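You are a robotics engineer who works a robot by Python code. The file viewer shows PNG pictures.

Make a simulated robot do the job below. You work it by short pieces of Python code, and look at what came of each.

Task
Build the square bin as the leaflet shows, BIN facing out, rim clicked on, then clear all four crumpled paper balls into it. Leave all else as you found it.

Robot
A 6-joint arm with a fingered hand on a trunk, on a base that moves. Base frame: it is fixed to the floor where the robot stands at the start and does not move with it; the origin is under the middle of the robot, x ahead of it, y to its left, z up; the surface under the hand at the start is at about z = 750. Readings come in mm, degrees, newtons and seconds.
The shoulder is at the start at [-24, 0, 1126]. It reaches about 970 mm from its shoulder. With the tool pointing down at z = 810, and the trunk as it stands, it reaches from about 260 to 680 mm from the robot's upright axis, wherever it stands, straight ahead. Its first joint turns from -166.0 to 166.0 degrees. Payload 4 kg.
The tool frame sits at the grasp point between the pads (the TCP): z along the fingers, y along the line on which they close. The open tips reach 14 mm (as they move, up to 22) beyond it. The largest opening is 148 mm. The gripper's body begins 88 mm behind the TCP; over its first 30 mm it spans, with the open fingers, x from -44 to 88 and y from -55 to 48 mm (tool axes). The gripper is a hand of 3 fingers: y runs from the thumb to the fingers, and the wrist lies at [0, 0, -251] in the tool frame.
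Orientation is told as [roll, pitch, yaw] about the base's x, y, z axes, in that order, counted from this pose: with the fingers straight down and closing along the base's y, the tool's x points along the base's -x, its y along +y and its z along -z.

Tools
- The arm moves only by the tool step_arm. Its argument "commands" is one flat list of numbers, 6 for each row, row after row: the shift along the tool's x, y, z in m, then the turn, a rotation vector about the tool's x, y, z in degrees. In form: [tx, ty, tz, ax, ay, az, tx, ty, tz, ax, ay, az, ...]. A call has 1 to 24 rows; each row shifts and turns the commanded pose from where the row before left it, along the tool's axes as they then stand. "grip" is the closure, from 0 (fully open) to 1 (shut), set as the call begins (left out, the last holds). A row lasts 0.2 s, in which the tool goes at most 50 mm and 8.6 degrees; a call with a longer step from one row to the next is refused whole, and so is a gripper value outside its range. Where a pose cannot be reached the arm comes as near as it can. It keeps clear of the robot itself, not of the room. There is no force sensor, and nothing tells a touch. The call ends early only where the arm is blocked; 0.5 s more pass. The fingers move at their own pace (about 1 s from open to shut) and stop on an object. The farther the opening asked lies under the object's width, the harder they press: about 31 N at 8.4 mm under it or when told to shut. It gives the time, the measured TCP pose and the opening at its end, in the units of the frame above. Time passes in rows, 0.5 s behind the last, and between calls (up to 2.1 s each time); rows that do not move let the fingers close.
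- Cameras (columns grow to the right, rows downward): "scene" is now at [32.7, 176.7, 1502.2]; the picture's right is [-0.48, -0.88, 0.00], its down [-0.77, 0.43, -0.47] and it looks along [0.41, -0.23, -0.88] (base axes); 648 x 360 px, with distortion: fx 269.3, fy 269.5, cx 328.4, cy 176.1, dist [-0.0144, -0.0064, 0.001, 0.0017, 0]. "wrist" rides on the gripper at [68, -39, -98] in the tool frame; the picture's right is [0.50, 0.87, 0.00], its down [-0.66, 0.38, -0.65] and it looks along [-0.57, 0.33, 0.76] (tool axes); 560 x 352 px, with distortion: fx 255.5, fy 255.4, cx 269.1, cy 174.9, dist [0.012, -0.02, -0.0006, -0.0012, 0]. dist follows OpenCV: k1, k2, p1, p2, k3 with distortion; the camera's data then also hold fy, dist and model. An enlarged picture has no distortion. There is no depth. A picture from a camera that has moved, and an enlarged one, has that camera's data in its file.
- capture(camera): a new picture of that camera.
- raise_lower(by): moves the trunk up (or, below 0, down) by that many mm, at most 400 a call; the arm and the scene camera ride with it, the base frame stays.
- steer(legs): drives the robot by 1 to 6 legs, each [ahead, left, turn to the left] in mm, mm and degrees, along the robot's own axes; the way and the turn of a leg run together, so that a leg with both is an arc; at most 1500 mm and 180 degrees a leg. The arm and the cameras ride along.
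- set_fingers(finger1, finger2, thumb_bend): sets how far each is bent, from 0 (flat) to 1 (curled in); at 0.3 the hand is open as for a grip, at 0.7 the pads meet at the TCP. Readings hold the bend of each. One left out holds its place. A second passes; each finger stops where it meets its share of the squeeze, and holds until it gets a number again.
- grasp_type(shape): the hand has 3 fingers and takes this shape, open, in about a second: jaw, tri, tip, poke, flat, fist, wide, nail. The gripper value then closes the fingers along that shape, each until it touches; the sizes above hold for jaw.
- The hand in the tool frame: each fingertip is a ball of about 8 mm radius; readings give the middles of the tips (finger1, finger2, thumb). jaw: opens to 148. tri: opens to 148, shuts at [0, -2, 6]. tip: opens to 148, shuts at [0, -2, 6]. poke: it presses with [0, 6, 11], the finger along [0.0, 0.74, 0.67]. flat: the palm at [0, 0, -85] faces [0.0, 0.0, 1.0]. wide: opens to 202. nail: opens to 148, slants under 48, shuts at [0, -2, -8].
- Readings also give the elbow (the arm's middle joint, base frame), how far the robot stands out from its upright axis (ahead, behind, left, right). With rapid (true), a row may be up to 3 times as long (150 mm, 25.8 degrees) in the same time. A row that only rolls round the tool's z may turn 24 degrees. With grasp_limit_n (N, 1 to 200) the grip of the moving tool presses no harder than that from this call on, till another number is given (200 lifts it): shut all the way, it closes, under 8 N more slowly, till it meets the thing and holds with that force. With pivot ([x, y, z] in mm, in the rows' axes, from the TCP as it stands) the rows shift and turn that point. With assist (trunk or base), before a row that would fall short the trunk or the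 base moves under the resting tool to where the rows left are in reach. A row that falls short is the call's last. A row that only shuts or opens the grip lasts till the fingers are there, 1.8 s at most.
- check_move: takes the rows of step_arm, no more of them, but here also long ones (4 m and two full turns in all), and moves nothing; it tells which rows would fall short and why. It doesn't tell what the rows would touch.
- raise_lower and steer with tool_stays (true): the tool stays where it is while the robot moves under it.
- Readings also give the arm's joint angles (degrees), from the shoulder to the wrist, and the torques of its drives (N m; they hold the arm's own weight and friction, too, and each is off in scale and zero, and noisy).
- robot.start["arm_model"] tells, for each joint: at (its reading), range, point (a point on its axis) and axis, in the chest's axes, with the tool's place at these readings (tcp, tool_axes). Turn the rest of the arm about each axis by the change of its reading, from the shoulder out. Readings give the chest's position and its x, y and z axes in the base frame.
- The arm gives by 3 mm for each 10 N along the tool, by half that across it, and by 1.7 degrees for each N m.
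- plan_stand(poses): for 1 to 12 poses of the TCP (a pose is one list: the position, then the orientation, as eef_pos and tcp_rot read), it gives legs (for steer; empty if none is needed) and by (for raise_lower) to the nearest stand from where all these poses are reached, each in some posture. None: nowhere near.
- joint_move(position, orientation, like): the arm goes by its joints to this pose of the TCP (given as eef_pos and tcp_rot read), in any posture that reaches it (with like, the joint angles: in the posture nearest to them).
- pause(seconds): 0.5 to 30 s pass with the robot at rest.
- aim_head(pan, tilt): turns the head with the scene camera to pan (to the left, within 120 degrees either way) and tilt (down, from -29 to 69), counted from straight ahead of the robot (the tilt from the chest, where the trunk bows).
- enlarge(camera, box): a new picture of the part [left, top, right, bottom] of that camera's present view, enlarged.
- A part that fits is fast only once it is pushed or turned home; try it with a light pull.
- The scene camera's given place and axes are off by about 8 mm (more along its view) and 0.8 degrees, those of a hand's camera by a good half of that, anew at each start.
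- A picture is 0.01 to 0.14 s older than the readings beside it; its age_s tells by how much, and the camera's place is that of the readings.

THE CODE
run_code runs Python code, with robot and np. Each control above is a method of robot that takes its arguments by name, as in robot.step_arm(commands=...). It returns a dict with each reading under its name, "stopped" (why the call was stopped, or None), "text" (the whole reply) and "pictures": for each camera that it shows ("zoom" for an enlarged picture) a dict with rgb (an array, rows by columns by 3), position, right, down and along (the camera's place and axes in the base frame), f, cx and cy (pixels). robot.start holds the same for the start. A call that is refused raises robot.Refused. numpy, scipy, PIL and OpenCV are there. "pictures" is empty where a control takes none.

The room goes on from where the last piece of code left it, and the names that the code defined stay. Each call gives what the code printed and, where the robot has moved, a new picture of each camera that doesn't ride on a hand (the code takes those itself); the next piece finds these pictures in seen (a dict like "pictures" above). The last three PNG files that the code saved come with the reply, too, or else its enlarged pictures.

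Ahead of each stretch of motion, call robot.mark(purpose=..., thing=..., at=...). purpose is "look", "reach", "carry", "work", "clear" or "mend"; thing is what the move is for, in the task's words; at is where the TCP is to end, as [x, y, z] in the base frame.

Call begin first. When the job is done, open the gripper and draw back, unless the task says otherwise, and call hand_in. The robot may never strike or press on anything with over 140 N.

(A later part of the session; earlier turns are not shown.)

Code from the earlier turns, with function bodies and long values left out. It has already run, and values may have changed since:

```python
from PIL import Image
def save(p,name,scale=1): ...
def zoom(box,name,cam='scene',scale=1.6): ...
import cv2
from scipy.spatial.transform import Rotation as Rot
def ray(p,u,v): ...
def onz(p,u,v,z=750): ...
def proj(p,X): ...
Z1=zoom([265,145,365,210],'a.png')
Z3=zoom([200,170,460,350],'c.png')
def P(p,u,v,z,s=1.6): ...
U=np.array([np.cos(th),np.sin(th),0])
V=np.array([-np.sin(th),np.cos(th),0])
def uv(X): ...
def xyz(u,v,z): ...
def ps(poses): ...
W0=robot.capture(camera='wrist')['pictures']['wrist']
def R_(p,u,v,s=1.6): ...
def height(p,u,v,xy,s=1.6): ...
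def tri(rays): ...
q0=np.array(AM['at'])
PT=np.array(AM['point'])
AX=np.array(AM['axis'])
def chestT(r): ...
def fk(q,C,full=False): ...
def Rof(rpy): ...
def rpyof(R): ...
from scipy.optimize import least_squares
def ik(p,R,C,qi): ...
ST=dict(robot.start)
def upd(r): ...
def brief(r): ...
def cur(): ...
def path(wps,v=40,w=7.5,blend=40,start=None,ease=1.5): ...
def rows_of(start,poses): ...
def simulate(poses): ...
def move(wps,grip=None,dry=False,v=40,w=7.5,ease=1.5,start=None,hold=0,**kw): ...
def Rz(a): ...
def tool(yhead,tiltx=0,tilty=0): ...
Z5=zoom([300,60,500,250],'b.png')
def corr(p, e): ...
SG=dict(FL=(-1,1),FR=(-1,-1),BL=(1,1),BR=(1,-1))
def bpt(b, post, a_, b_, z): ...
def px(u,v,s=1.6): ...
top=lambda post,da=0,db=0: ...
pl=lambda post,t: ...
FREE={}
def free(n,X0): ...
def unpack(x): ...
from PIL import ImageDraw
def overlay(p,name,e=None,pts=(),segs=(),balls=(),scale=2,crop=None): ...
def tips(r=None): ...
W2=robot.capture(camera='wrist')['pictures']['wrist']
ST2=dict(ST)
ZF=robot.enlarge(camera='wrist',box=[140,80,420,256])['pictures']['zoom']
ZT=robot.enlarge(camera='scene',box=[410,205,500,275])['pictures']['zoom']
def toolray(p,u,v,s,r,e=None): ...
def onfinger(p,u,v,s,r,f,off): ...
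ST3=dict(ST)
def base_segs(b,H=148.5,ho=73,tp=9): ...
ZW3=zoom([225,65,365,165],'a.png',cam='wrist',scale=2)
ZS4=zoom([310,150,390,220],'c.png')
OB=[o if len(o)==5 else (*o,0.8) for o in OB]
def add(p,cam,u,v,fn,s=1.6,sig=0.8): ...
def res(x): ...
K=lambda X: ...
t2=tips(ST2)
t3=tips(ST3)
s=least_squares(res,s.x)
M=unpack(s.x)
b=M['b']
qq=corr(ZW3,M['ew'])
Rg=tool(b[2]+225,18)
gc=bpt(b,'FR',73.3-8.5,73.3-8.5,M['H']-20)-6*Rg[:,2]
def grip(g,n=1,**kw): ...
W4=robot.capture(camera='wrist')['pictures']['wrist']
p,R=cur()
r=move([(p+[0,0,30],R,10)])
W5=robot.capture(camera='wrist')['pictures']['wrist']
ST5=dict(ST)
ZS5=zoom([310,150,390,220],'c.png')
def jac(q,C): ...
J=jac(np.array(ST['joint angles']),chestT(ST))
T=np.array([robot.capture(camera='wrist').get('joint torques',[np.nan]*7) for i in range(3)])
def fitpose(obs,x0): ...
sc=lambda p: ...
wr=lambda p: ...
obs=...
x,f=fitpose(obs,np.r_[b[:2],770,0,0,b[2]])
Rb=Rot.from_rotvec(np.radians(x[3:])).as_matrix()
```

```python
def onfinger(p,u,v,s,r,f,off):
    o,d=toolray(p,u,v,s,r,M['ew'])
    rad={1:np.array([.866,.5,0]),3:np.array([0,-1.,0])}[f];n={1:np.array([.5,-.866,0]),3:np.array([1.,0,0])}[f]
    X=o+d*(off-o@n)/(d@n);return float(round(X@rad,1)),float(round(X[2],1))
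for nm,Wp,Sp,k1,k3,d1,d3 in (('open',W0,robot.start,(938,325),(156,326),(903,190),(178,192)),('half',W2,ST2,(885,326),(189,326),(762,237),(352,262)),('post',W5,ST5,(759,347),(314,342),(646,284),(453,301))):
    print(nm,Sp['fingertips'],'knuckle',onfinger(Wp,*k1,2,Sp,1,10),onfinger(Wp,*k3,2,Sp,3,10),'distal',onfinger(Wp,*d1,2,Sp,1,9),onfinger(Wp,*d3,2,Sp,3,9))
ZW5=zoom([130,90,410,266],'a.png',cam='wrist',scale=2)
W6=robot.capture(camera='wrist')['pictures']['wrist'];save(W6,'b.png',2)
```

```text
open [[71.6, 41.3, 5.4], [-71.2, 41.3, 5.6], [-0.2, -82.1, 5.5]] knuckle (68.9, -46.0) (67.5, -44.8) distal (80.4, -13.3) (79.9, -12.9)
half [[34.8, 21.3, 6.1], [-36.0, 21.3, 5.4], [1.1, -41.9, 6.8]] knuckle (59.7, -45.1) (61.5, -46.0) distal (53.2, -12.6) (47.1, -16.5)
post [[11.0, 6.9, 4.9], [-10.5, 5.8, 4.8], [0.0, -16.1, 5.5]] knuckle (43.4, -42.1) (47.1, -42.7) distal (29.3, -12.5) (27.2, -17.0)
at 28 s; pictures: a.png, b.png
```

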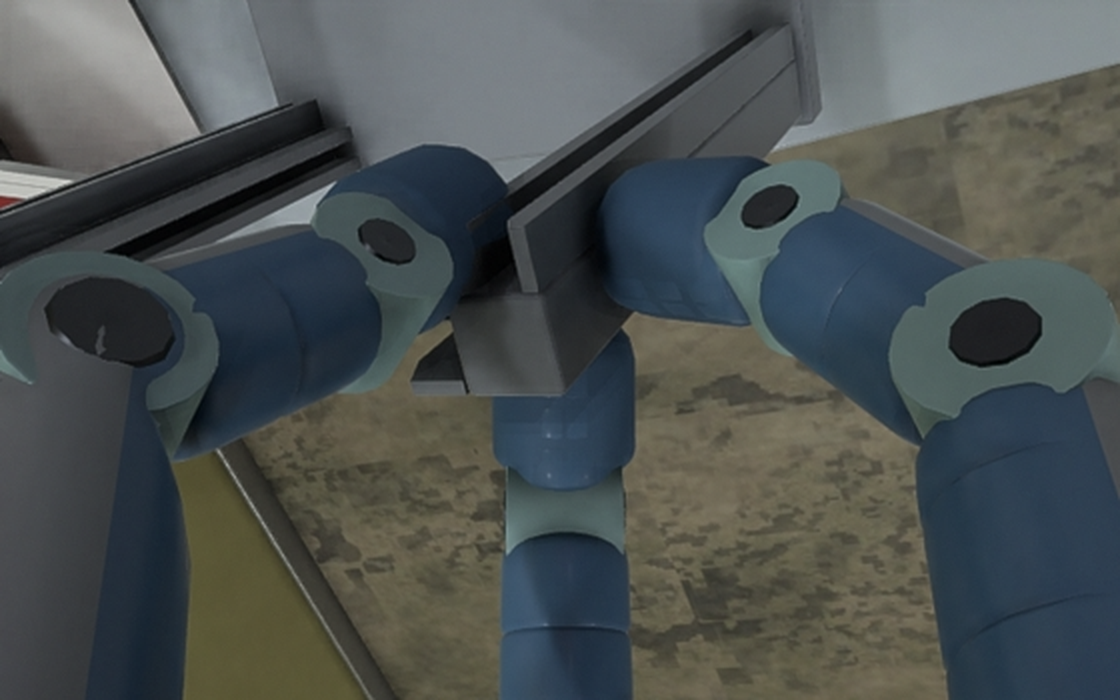

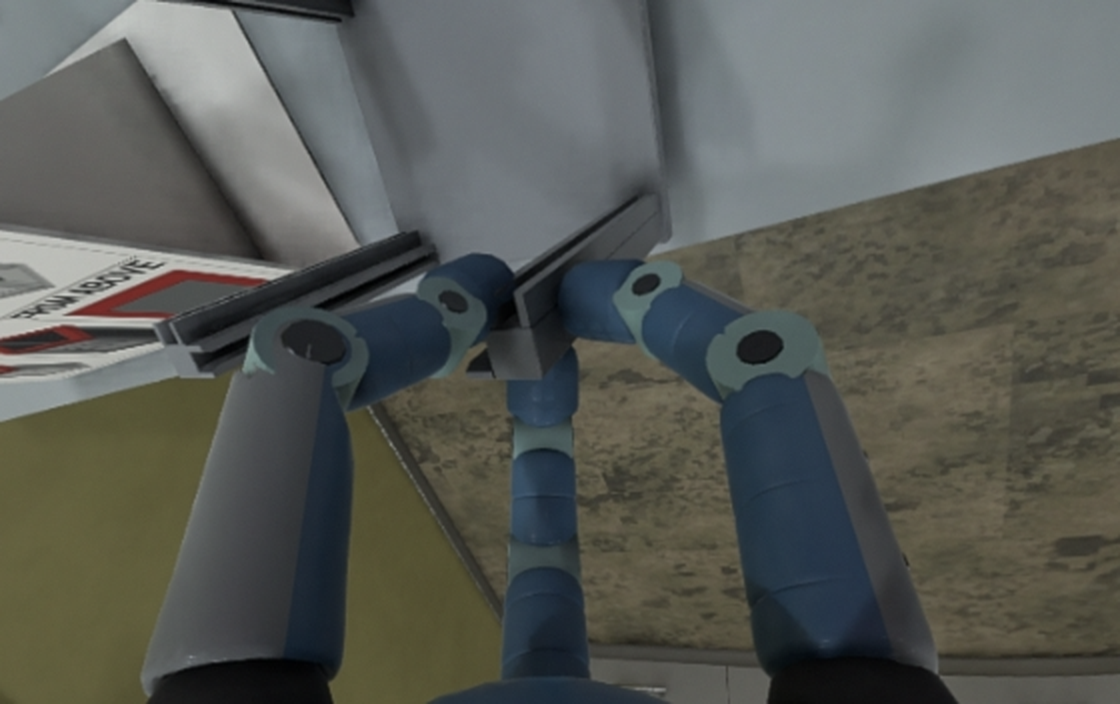

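```python
xb=x.copy();far=xb[:3]+Rb@np.array([75,75,0])
ax=np.cross(Rb[:,2],[0,0,1]);ang=np.arcsin(np.linalg.norm(ax));Rl=Rot.from_rotvec(ax/np.linalg.norm(ax)*ang).as_matrix()
p,R=cur();p1=far+Rl@(p-far);R1=Rl@R;print(p1,rpyof(R1))
cb=far+Rl@(xb[:3]-far);yb=np.degrees(np.arctan2(*(Rl@Rb)[[1,0],0]));print(cb,yb)
robot.mark(purpose='mend',thing='bin base',at=p1.tolist())
r=move([(p1+[0,0,0.5],R1)],v=10,w=3)
r=grip(0.62)
W7=robot.capture(camera='wrist')['pictures']['wrist'];ST7=dict(ST)
b2=np.array([cb[0],cb[1],yb,755.3])
overlay(W7,'a.png',e=M['ew'],segs=base_segs(b2,149.4,73.3))
ZS6=robot.enlarge(camera='scene',box=[310,150,390,220])['pictures']['zoom']
overlay(ZS6,'b.png',e=M['es'],segs=base_segs(b2,149.4,73.3),scale=1.6)
```

```text
[ 255.57 -542.21  886.71] [-27.67  -0.6  116.24]
[ 340.87 -499.35  752.83] -18.604544463001783
t 29.7 stopped: None | pos [257.2, -542.9, 886.5] rot [-28.3, -0.8, 116.2] w 14.1 | q [-15.1, 44.0, 0.0, 84.2, -44.9, 40.8, -79.5] | tau [-1.92, -26.15, 1.25, -5.22, -0.6, -0.04, -0.01] | robot [184.0, -1157.0, 77.8] trunk [-275.0, 41.0]
t 30.9 stopped: None | pos [255.7, -543.4, 886.3] rot [-28.2, -0.7, 116.2] w 58.7 | q [-15.1, 44.2, 0.0, 84.2, -44.7, 40.6, -79.6] | tau [-1.09, -23.25, 0.73, -3.95, -0.44, 0.07, 0.11] | robot [184.0, -1157.0, 77.8] trunk [-275.0, 41.0]
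[[30.4, 17.8, 6.7], [-30.9, 18.1, 5.4], [0.0, -36.6, 5.5]] [0.55, 0.55, 0.54]
at 31 s; pictures: scene, a.png, b.png
```

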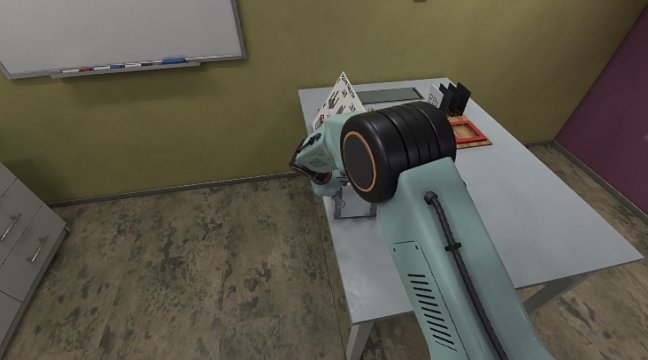

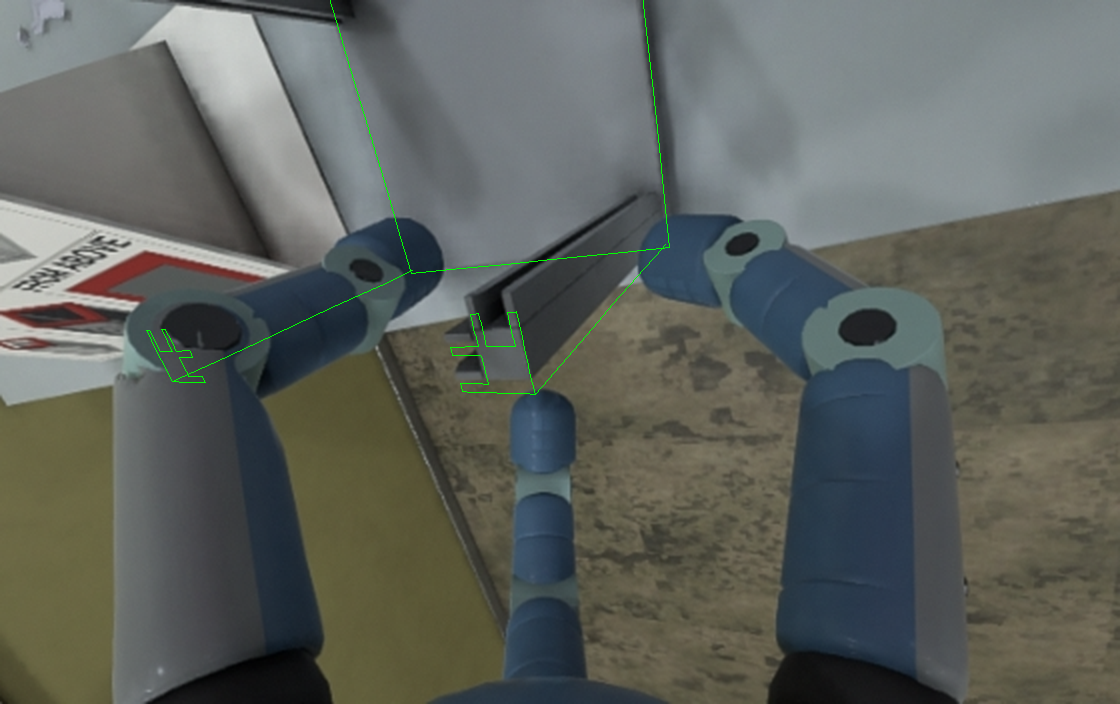

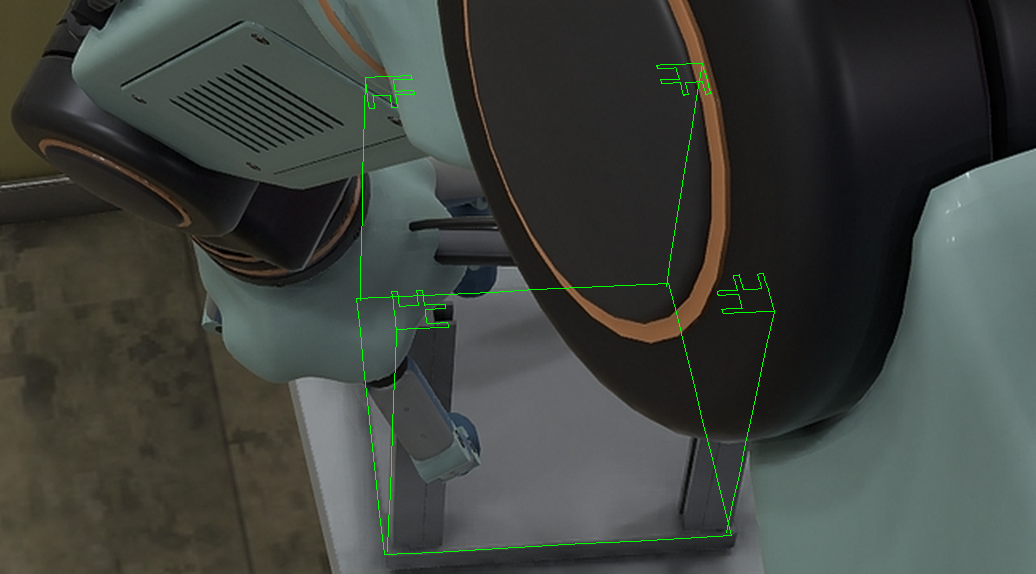

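```python
oc=P(wr(W7),529,377,902,2);print(oc,bpt(b2,'FR',73.3,73.3,149.4), P(wr(W7),669,243,761.5,2),bpt(b2,'FR',75.3,75.3,9))
inw=Rz(yb+45)[:,0]
Rg=tool(yb+225,29)
gc=oc+11.5*inw+[0,0,-58]-5.5*Rg[:,2];print(gc)
robot.mark(purpose='mend',thing='bin base',at=gc.tolist())
r=move([(gc,Rg,20)])
r=grip(1.0)
W8=robot.capture(camera='wrist')['pictures']['wrist'];ST8=dict(ST);save(W8,'a.png',2)
robot.mark(purpose='carry',thing='bin base',at=(gc+[0,0,45]).tolist())
p,R=cur()
r=move([(gc+[0,0,45],Rg,12)]);print(r['fingertips'])
W9=robot.capture(camera='wrist')['pictures']['wrist'];ST9=dict(ST);save(W9,'b.png',2)
ZS7=zoom([305,150,385,225],'c.png')
```

```text
[ 251.55 -544.31  902.  ] [ 248.02 -545.43  904.7 ] [ 247.64 -546.42  761.5 ] [ 245.48 -546.69  764.3 ]
[ 259.46 -540.38  848.81]
t 32.1 stopped: None | pos [259.8, -539.1, 850.3] rot [-28.6, -0.1, 116.5] w 58.5 | q [-14.8, 48.8, 0.0, 82.3, -47.6, 39.1, -77.1] | tau [-1.8, -24.18, 0.68, -3.5, -0.33, 0.1, 0.25] | robot [184.0, -1157.0, 77.8] trunk [-275.0, 41.0]
t 34.2 stopped: None | pos [259.9, -540.2, 848.0] rot [-28.4, -0.1, 116.4] w 18.8 | q [-14.7, 48.7, 0.0, 82.4, -47.2, 39.0, -77.3] | tau [-1.04, -26.6, 1.27, -4.75, -0.77, -0.18, 0.03] | robot [184.0, -1157.0, 77.8] trunk [-275.0, 41.0]
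[[13.9, 8.2, 5.4], [-13.3, 7.0, 6.5], [-0.5, -14.8, 5.5]] [0.66, 0.66, 0.65]
t 36.2 stopped: None | pos [259.7, -539.4, 896.7] rot [-29.2, -0.2, 116.6] w 18.9 | q [-15.2, 43.7, 0.0, 83.7, -45.3, 42.0, -80.2] | tau [-1.7, -30.54, 1.14, -6.98, -1.54, 0.36, 0.22] | robot [184.0, -1157.0, 77.8] trunk [-275.0, 41.0]
[[14.0, 9.3, 4.4], [-13.0, 8.1, 6.2], [0.7, -15.3, 3.9]]
at 36 s; pictures: scene, a.png, b.png, c.png
```

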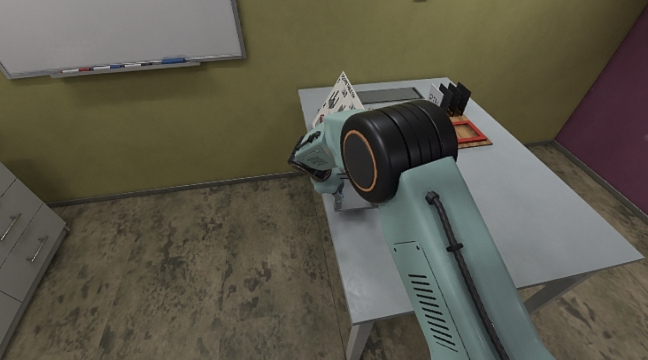

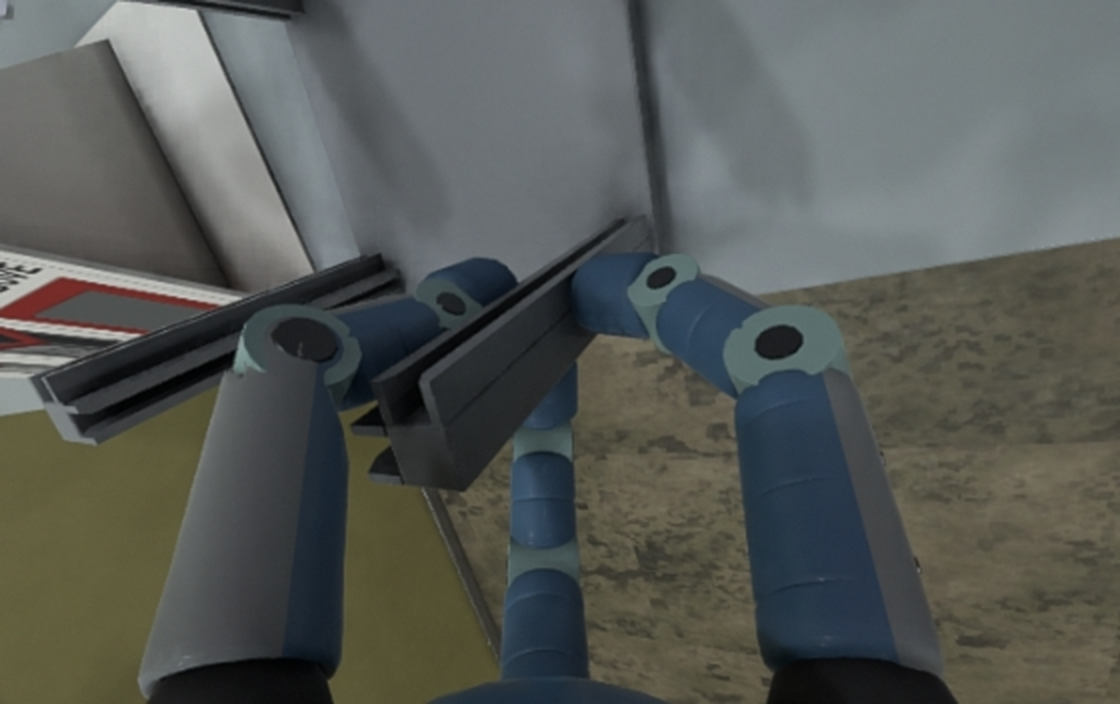

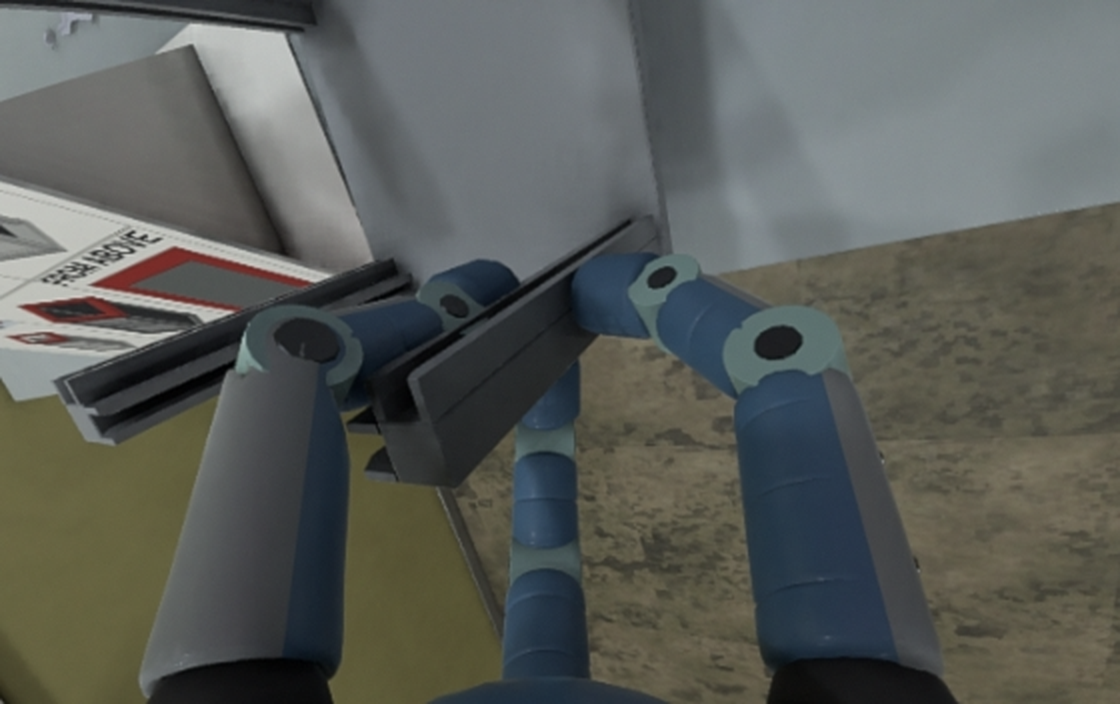

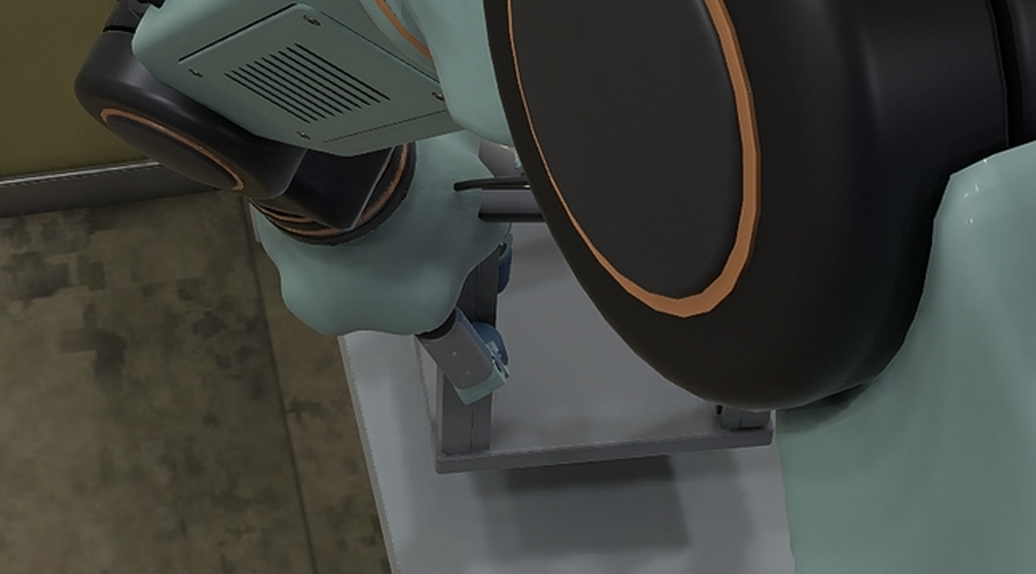

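```python
def ortho(p,z,u0,u1,v0,v1,sc_=1.0):
    # picture rows: +u up; columns: +v to the left
    us=np.arange(u1,u0,-1/sc_);vs=np.arange(v1,v0,-1/sc_)
    UU,VV=np.meshgrid(us,vs,indexing='ij');X=UU[...,None]*U+VV[...,None]*V+np.array([0,0,z])
    a=proj(p,X.reshape(-1,3)).reshape(*UU.shape,2).astype(np.float32)
    im=Image.fromarray(cv2.remap(p['rgb'],a[...,0],a[...,1],cv2.INTER_CUBIC));d=ImageDraw.Draw(im)
    for u in range(int(np.ceil(u0/100)*100),int(u1),100): d.line([(0,(u1-u)*sc_),(im.width,(u1-u)*sc_)],fill=(255,255,0));d.text((2,(u1-u)*sc_),str(u),fill=(255,0,0))
    for v in range(int(np.ceil(v0/100)*100),int(v1),100): d.line([((v1-v)*sc_,0),((v1-v)*sc_,im.height)],fill=(255,255,0));d.text(((v1-v)*sc_,2),str(v),fill=(255,0,0))
    return im
ortho(sc(Z5),753,300,1350,-800,520,0.8).save('a.png');ortho(sc(Z3),753,300,1350,-800,520,0.8).save('b.png')
```

```text
at 36 s; pictures: a.png, b.png
```

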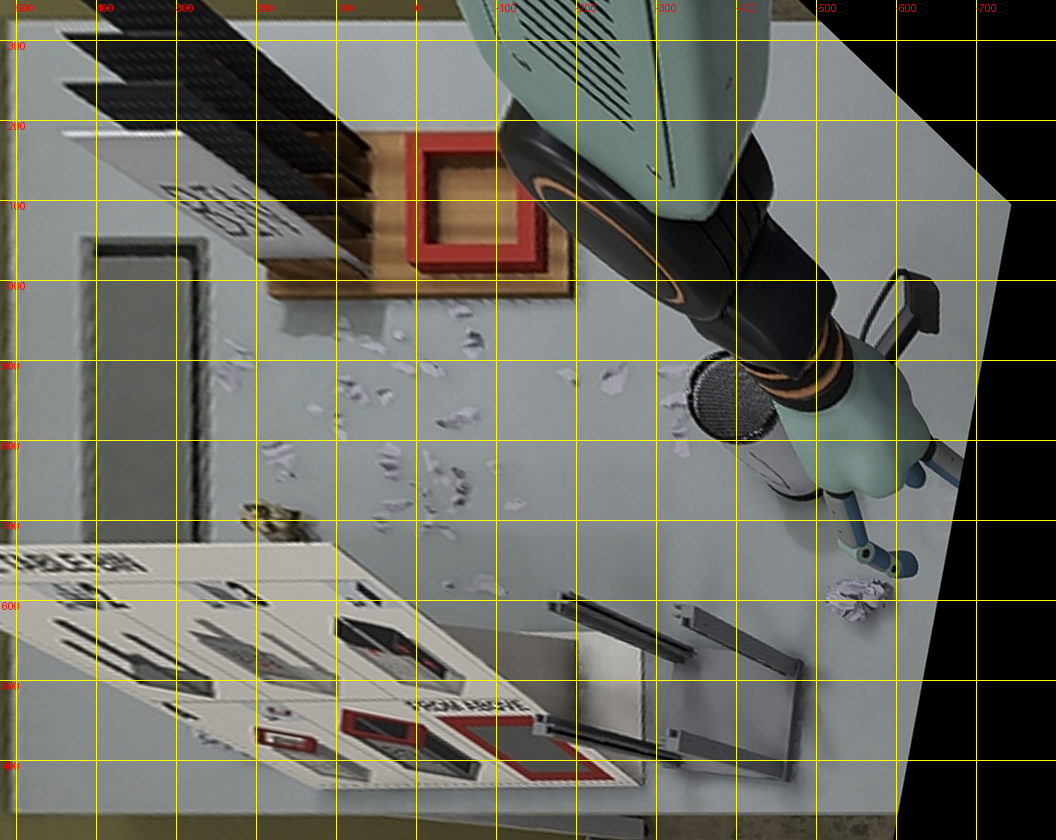

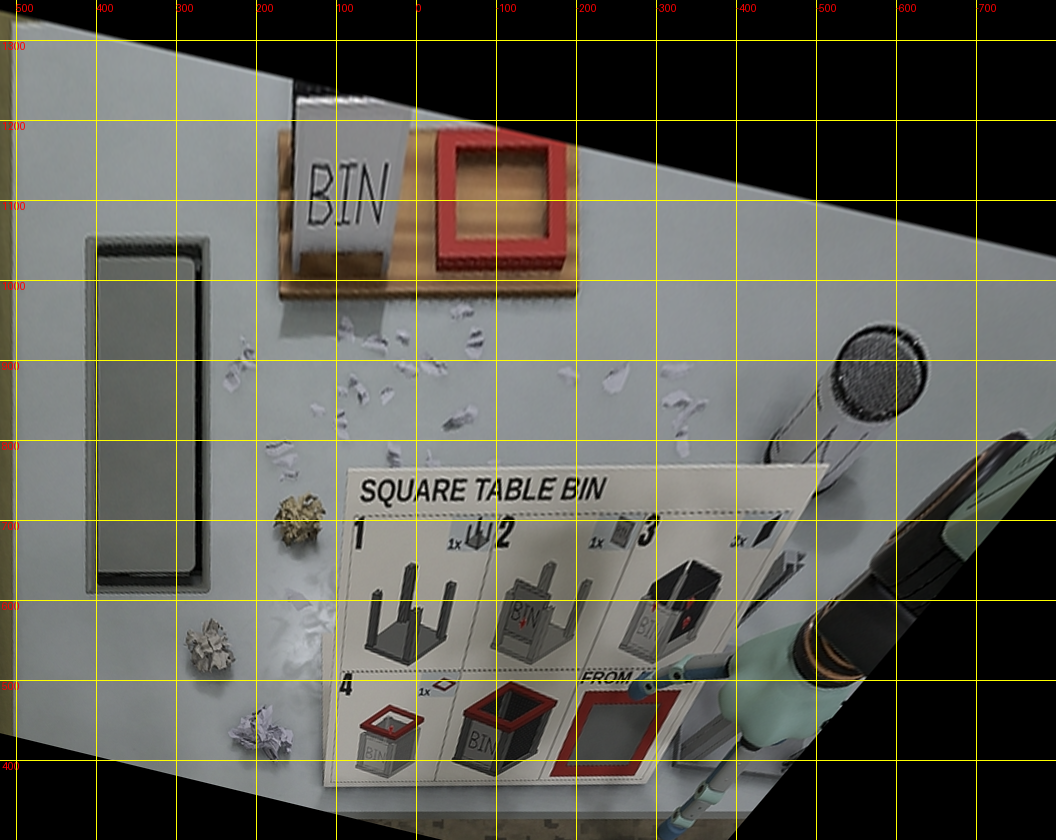

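```python
def rob(a,l,z,r=None):
    x,y,h=(r or ST)['robot x, y, heading'];return np.array([x,y,0])+Rz(h)@np.array([a,l,z])
def legs_to(u,v,hd,cur_=None):
    x,y,h=cur_ or ST['robot x, y, heading'];d=Rz(-h)@(xyz(u,v,0)-np.array([x,y,0]));dt=(hd-12-h+180)%360-180;t=np.radians(dt)
    if abs(t)>1e-4: d=Rz(-dt/2)@d*(t/2)/np.sin(t/2)
    return [float(d[0]),float(d[1]),float(dt)],[*xyz(u,v,0)[:2],hd-12]
def route(pts):
    L=[];c=None
    for p_ in pts: l,c=legs_to(*p_,cur_=c);L.append(l)
    return L
p,R=cur()
Rc=Rz(6.2)@Rg
wp=[(p+[0,-15,60],Rg,25),(rob(450,90,995),Rc,30)]
move(wp,dry=True)
L=route([(1300,-1110,90),(1660,-750,180),(1500,-90,180)]);print(np.array(L))
robot.mark(purpose='carry',thing='bin base',at=xyz(1050,-385,850).tolist())
r=move(wp,ease=2.5)
save(robot.capture(camera='wrist')['pictures']['wrist'],'a.png',2)
r=upd(robot.steer(legs=L[:2]));brief(r)
x,y,h=r['robot x, y, heading'];print(uv(np.array([x,y,0])),h+12)
save(robot.capture(camera='wrist')['pictures']['wrist'],'b.png',2)
```

```text
rows 10 ik err 0.0 qmin [-25.28  15.7    0.    83.85 -50.7   40.74 -83.36] qmax [-15.11  42.95   0.   117.83 -42.85  44.38 -70.18] qend [-25.28  15.7    0.   117.83 -50.7   40.77 -70.18]
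every row is in reach
fingertips at the last pose, as now bent (base frame): [[192.0, -713.0, 985.0], [179.0, -690.0, 985.0], [202.0, -690.0, 998.0]]
[[ -15.   -879.49    0.2 ]
 [  -0.   -565.49   90.  ]
 [ 160.   -660.      0.  ]]
t 38.9 stopped: None | pos [187.3, -698.2, 992.8] rot [-29.1, 0.4, 122.3] w 18.8 | q [-25.9, 16.2, 0.0, 117.6, -50.8, 41.4, -69.3] | tau [-0.7, -20.15, 0.93, -6.92, -1.35, 0.84, 0.15] | robot [184.0, -1157.0, 77.8] trunk [-275.0, 41.0]
t 52.7 stopped: None | pos [1018.6, -1084.0, 993.7] rot [-29.2, 0.1, -145.2] w 17.8 | q [-25.9, 16.0, 0.0, 117.9, -51.1, 41.1, -69.3] | tau [-1.67, -20.94, 0.63, -6.27, -1.39, 0.86, 0.11] | robot [1480.5, -1071.6, 170.1] trunk [-275.0, 42.0]
[1670.95 -740.37    0.  ] 182.1
at 53 s; pictures: scene, a.png, b.png
```

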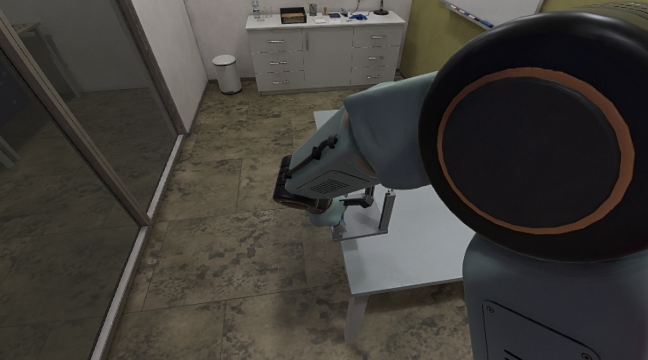

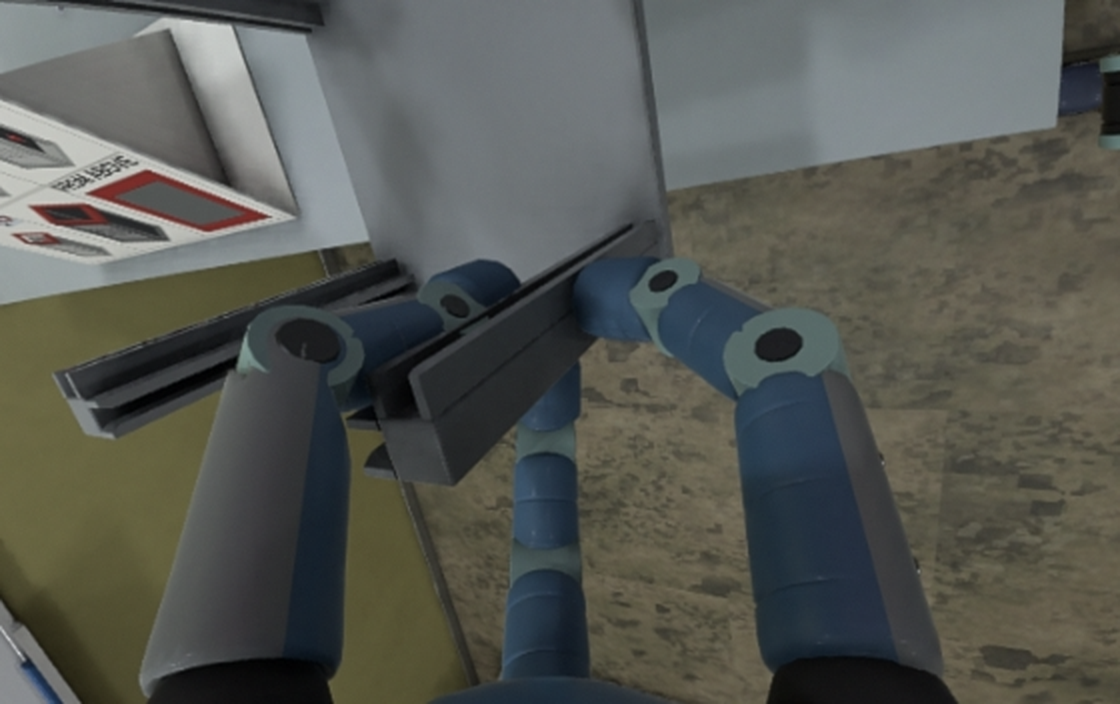

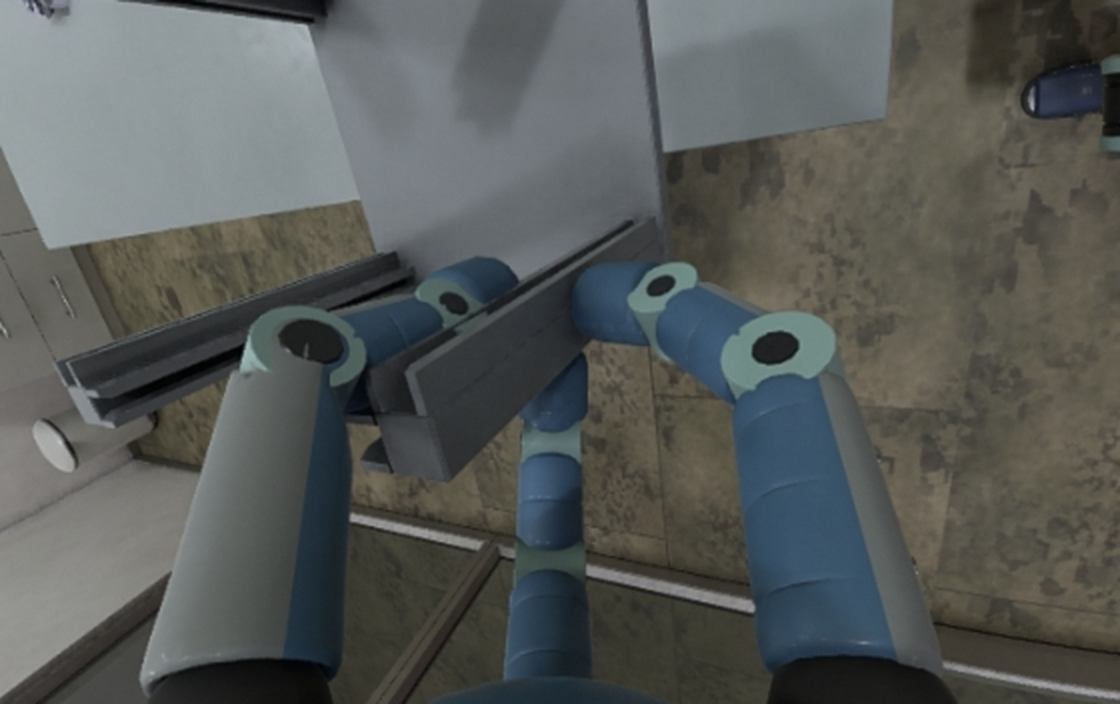

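```python
poses=[[*xyz(999,97,1040),0,0,78],[*xyz(1148,97,885),0,0,78],[*xyz(918,-320,1040),0,0,78],[*xyz(1075,-100,775),0,0,78]]
def pstand(poses):
    r=robot.plan_stand(poses=[list(map(float,p)) for p in poses]);x,y,h=ST['robot x, y, heading'];print(r['text'].replace('\n',' | '),end=' -> ')
    if r.get('legs'):
        X=np.array([x,y,0.])
        for a,l,t in r['legs']: X=X+Rz(h+t/2)@np.array([a,l,0]);h+=t
        print(uv(X),h+12)
    else: print()
pstand(poses);pstand(poses[:1]);pstand([[*xyz(900,0,900),0,0,78]]);pstand([[*xyz(800,0,900),0,0,78]]);pstand([[*xyz(1000,350,900),0,0,78]])
```

```text
legs: [[225.0, -525.0, 0.0]] | by: 0.0 -> [1426.86 -223.97    0.  ] 182.1
legs: [[225.0, -525.0, 0.0]] | by: 0.0 -> [1426.86 -223.97    0.  ] 182.1
legs: [[225.0, -600.0, 0.0]] | by: 0.0 -> [1424.11 -149.02    0.  ] 182.1
legs: [[300.0, -675.0, 0.0]] | by: -200.0 -> [1346.41  -76.82    0.  ] 182.1
legs: [[225.0, -750.0, 0.0]] | by: 0.0 -> [1418.61    0.88    0.  ] 182.1
at 53 s; pictures: scene
```

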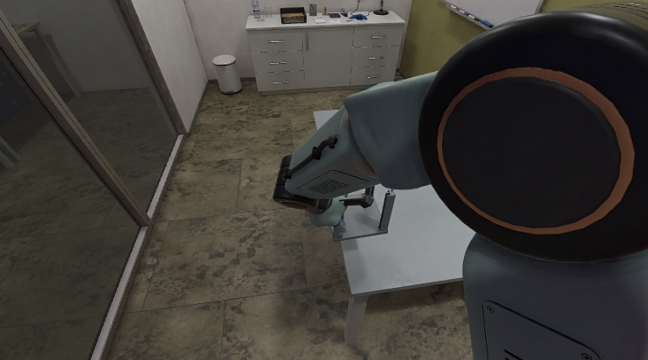

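```python
L=route([(1630,-420,180),(1495,-100,180)]);print(np.array(L))
robot.mark(purpose='carry',thing='bin base',at=xyz(1050,-385,850).tolist())
r=upd(robot.steer(legs=L));brief(r)
x,y,h=r['robot x, y, heading'];print(uv(np.array([x,y,0])),h+12,uv(np.array(r['eef_pos'])))
r=upd(robot.aim_head(pan=-10,tilt=58))
W10=robot.capture(camera='wrist')['pictures']['wrist'];ST10=dict(ST);save(W10,'a.png',2)
S5=robot.capture(camera='scene')['pictures']['scene'];save(S5,'b.png',2)
```

```text
[[  35.07 -321.08   -2.1 ]
 [ 135.   -320.      0.  ]]
t 59.8 stopped: None | pos [977.0, -400.3, 993.4] rot [-29.3, 0.2, -147.3] w 18.6 | q [-25.9, 16.1, 0.0, 117.9, -51.1, 41.1, -69.2] | tau [-1.74, -21.11, 0.75, -6.54, -1.35, 0.84, 0.11] | robot [1439.1, -398.8, 168.0] trunk [-275.0, 42.0]
[1490.57  -90.88    0.  ] 180.0 [1038.88 -188.42  993.4 ]
at 61 s; pictures: scene, a.png, b.png
```

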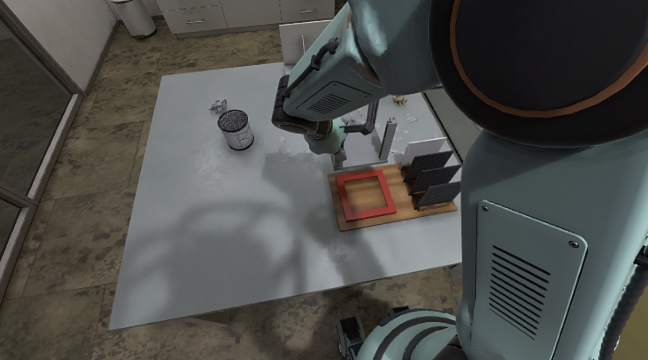

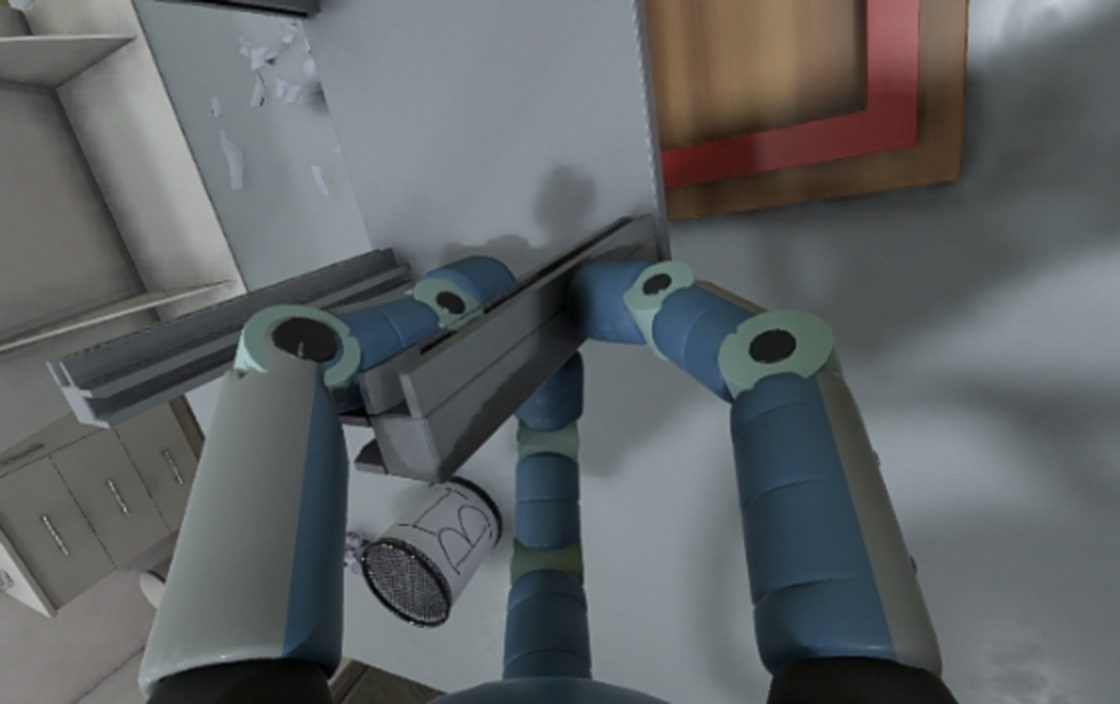

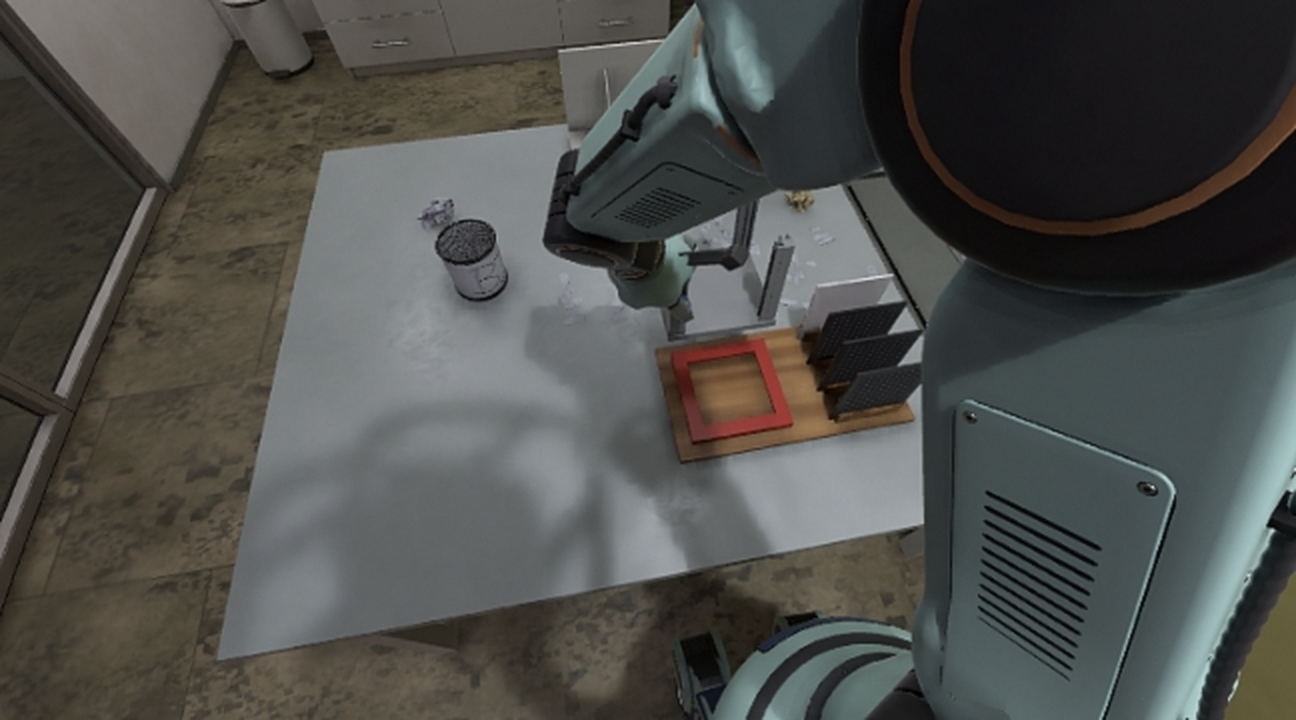

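```python
Z7=zoom([320,125,470,235],'a.png')
Z8=zoom([310,100,410,180],'b.png')
Z9=zoom([390,130,470,220],'c.png')
```

```text
at 61 s; pictures: a.png, b.png, c.png
```

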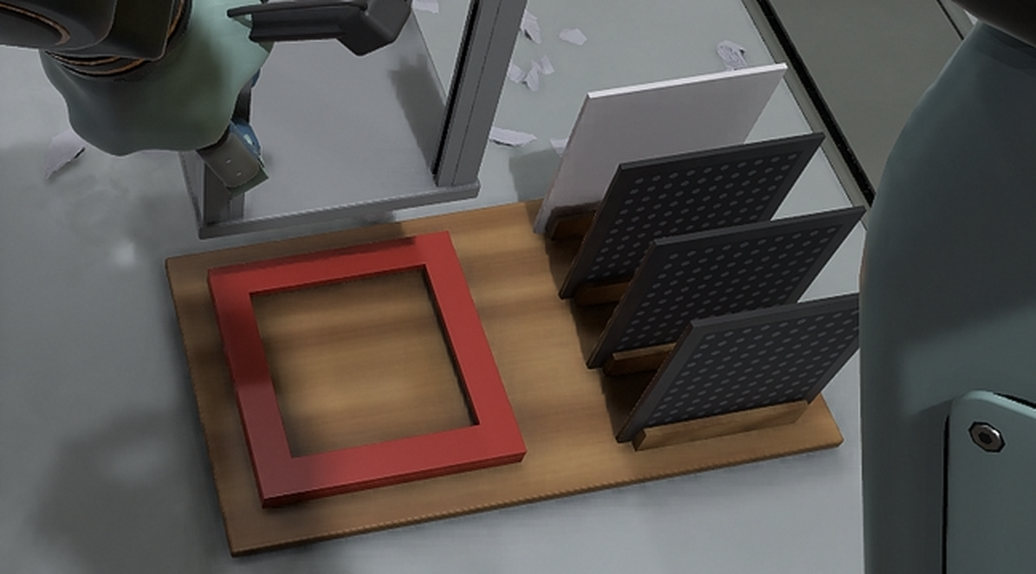

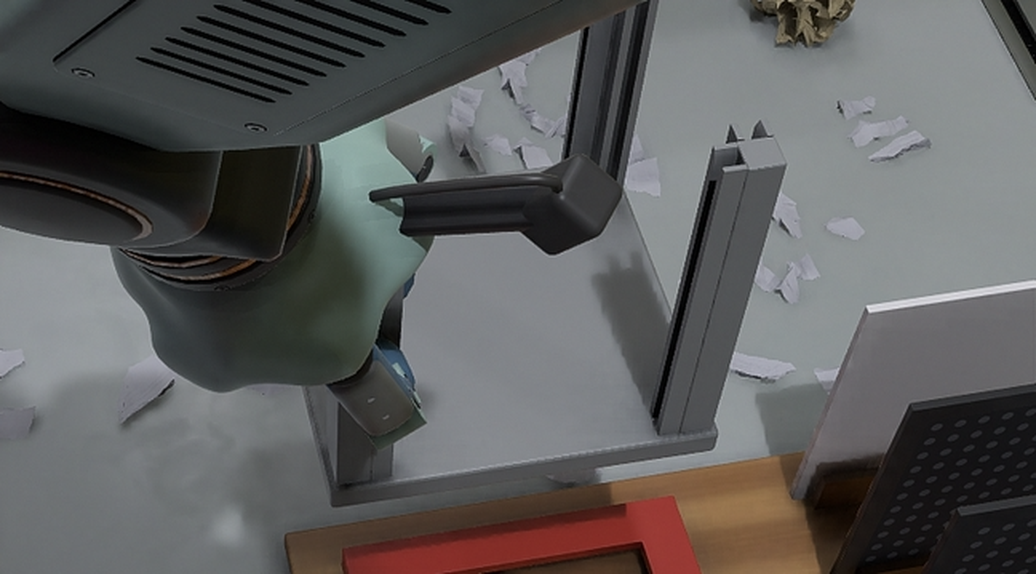

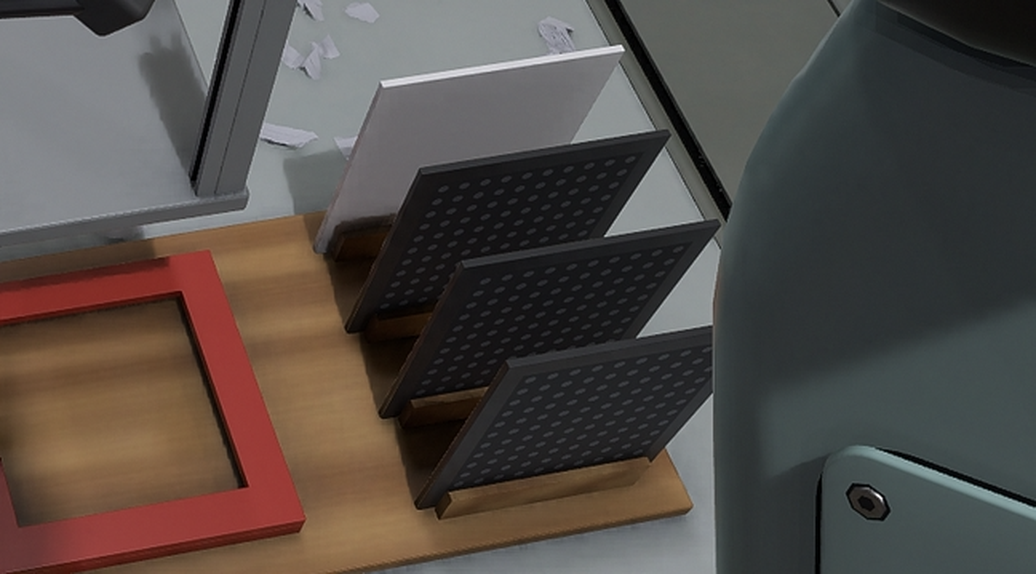

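```python
F=lambda n:(lambda m:m[n])
add(Z9,'s',382,85,F('binTR'));add(Z9,'s',622,49,F('binTL'));add(Z9,'s',509,364,F('p4TR'))
add(Z7,'s',449,231,F('rimFL'));add(Z7,'s',208,270,F('rimFR'));add(Z7,'s',525,453,F('rimBL'))
f=free('rimBR',xyz(1153,-177,777));add(Z7,'s',263,501,f);add(Z1,'s',764,204,f);add(W10,'w',917,143,f,2,2.5)
f=free('trayBR',xyz(1180,-200,761));add(Z7,'s',231,551,f);add(Z1,'s',788,201,f);add(W10,'w',962,178,f,2,2.5)
xs=np.r_[s.x,FREE['rimBR'],FREE['trayBR']]
s=least_squares(res,xs);M=unpack(s.x)
for k,v in M.items(): print(k,np.round(v,2),uv(v) if k in FREE else '')
print(s.fun.round(1))
obs=[(sc(Z8),px(333,506),(-75.2,-75.2,0),1),(sc(Z8),px(716,446),(75.2,-75.2,0),1),(sc(Z8),px(717,430),(75.2,-75.2,9),1),(sc(Z8),px(786,164),(73.2,-73.2,149),1),(wr(W10),px(440,480,2),(-73.2,-73.2,149),10),(wr(W10),px(670,255,2),(-75,-75,9),6),(wr(W10),px(109,427,2),(-73,73,149),6)]
xb,f=fitpose(obs,np.r_[xyz(975,-125,900),0,0,78]);print(xb,uv(xb[:3]),f.round(1))
Rb=Rot.from_rotvec(np.radians(xb[3:])).as_matrix();print('tilt',np.degrees(np.arccos(Rb[2,2])),'yaw',np.degrees(np.arctan2(Rb[1,0],Rb[0,0])))
p,R=cur();print('tcp in base',Rb.T@(p-xb[:3]))
```

```text
es [-2.33 -2.21 -4.62  0.22  0.85  0.15] 
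ew [-2.29 -2.42 -5.99 -0.52  0.09  0.54] 
b [ 363.69 -488.49  -18.79  756.66] 
ho 73.19 
H 149.77 
hp 75.54 
tp 10.14 
binTL [1007.22  -58.79  902.36] [997.43 151.9  902.36]
binTR [ 983.53 -174.12  902.25] [998.24  34.18 902.25]
p4TR [1129.65 -203.3   901.36] [1147.23   36.01  901.36]
p4TL [1153.94  -87.59  900.54] [1146.93  154.24  900.54]
rimFL [ 969.73 -230.64  778.7 ] [996.49 -23.98 778.7 ]
rimBL [1120.6  -263.23  778.34] [1150.84  -24.5   778.34]
rimFR [ 938.24 -382.02  777.68] [ 997.16 -178.6   777.68]
leafTR [ 450.33 -384.42 1016.59] [ 520.41 -282.39 1016.59]
leafTL [ 529.22    5.76 1018.53] [ 516.46  115.66 1018.53]
leafBR [ 300.87 -355.04  756.33] [ 368.11 -284.73  756.33]
tBL [1397.57  214.75  755.61] [1322.38  500.63  755.61]
rimBR [1089.11 -412.02  775.48] [1150.97 -176.58  775.48]
trayBR [1105.77 -438.14  762.4 ] [1172.7  -198.66  762.4 ]
[-1.7 -0.5 -0.8 -0.5 -0.5 -0.7 -1.1 -1.3 -1.8 -0.6 -0.9 -0.5 -0.8 -1.4
 -0.7 -0.7  0.5 -0.1 -0.   1.   1.7  1.1 -0.3 -0.2 -3.4 -0.5 -0.7  0.
  1.6  0.4 -0.4 -0.   1.1 -0.2 -0.5  0.1  0.6 -0.9 -1.   0.3 -0.1 -0.6
 -0.3  0.5  0.8  0.4 -0.3 -0.8  1.3 -0.8 -0.9  0.4  0.9  0.8  0.4 -0.5
 -0.3 -0.9 -0.9  0.7  0.3  0.9  1.2 -1.1 -0.5  1.7 -3.2  0.5 -1.   0.8
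  1.1 -1.6  0.3  1.7  0.5 -1.5  0.8 -2.9  0.1 -2.   0.4 -0.6  2.2  1.1
 -0.5 -2.3  0.6  0.4 -0.5  0.8 -1.8 -1.1  0.3  1.5 -0.8  2.4 -0.5  0.2
  0.8 -1.8  1.7 -1.1  0.7  0.2  1.   0.   0.2  0.2  0.2  0.4  0.4  0.1
  0.7  0.2  2.8 -0.9 -0.2  2.   1.1  3.1  3.2  0.4 -0.1  0.7 -0.3  3.2
 -0.5 -0.4 -0.6  0.4  1.7  0.3 -0.8 -0.8 -1.5 -1.7  0.3  1.8]
[ 927.02 -321.34  891.67   -2.24   -2.5    78.78] [ 973.57 -121.58  891.67] [ 2.4  1.3 -1.  -0.3  0.6  0.5 -0.8 -1.4  2.5 -1.1 -1.4  4.8 -1.4 -1.4]
tilt 3.0983167152145445 yaw 78.8162234686568
tcp in base [-66.83 -69.7   98.6 ]
at 61 s; pictures: none, as the robot has not moved
```

```python
p,R=cur()
print(Rb[:,2]@U,Rb[:,2]@V)
Rd=Rz(78)@Rb.T
Rp=Rd@R;tgt=xyz(985,-322,0)+Rd@(p-xb[:3]);tgt[2]=850
print(uv(tgt),rpyof(Rp))
wp=[(tgt+[0,0,95]+V*25,Rp,35),(tgt+[0,0,25],Rp,30),(tgt,Rp,9)]
move(wp,dry=True,ease=2)
robot.mark(purpose='carry',thing='bin base',at=tgt.tolist())
r=move(wp,ease=2)
W11=robot.capture(camera='wrist')['pictures']['wrist'];save(W11,'a.png',2)
Z10=zoom([220,110,340,220],'b.png')
```

```text
-0.05329796677941973 -0.008981798870611433
[1054.7  -388.83  850.  ] [ -31.08   -2.33 -148.07]
rows 13 ik err 0.0 qmin [-46.09  16.54   0.    98.36 -55.75  41.4  -68.25] qmax [-26.63  44.52   0.   117.55 -51.07  49.42 -42.73] qend [-45.94  44.52   0.    98.36 -55.75  46.16 -42.73]
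every row is in reach
fingertips at the last pose, as now bent (base frame): [[964.0, -598.0, 841.0], [945.0, -610.0, 843.0], [943.0, -586.0, 854.0]]
t 64.0 stopped: None | pos [951.1, -599.8, 849.9] rot [-31.0, -2.5, -148.0] w 18.7 | q [-46.1, 44.5, 0.0, 98.5, -55.8, 45.9, -42.6] | tau [-2.37, -26.35, 0.44, -4.66, -1.29, 1.47, 0.13] | robot [1439.1, -398.8, 168.0] trunk [-275.0, 42.0]
at 64 s; pictures: scene, a.png, b.png
```

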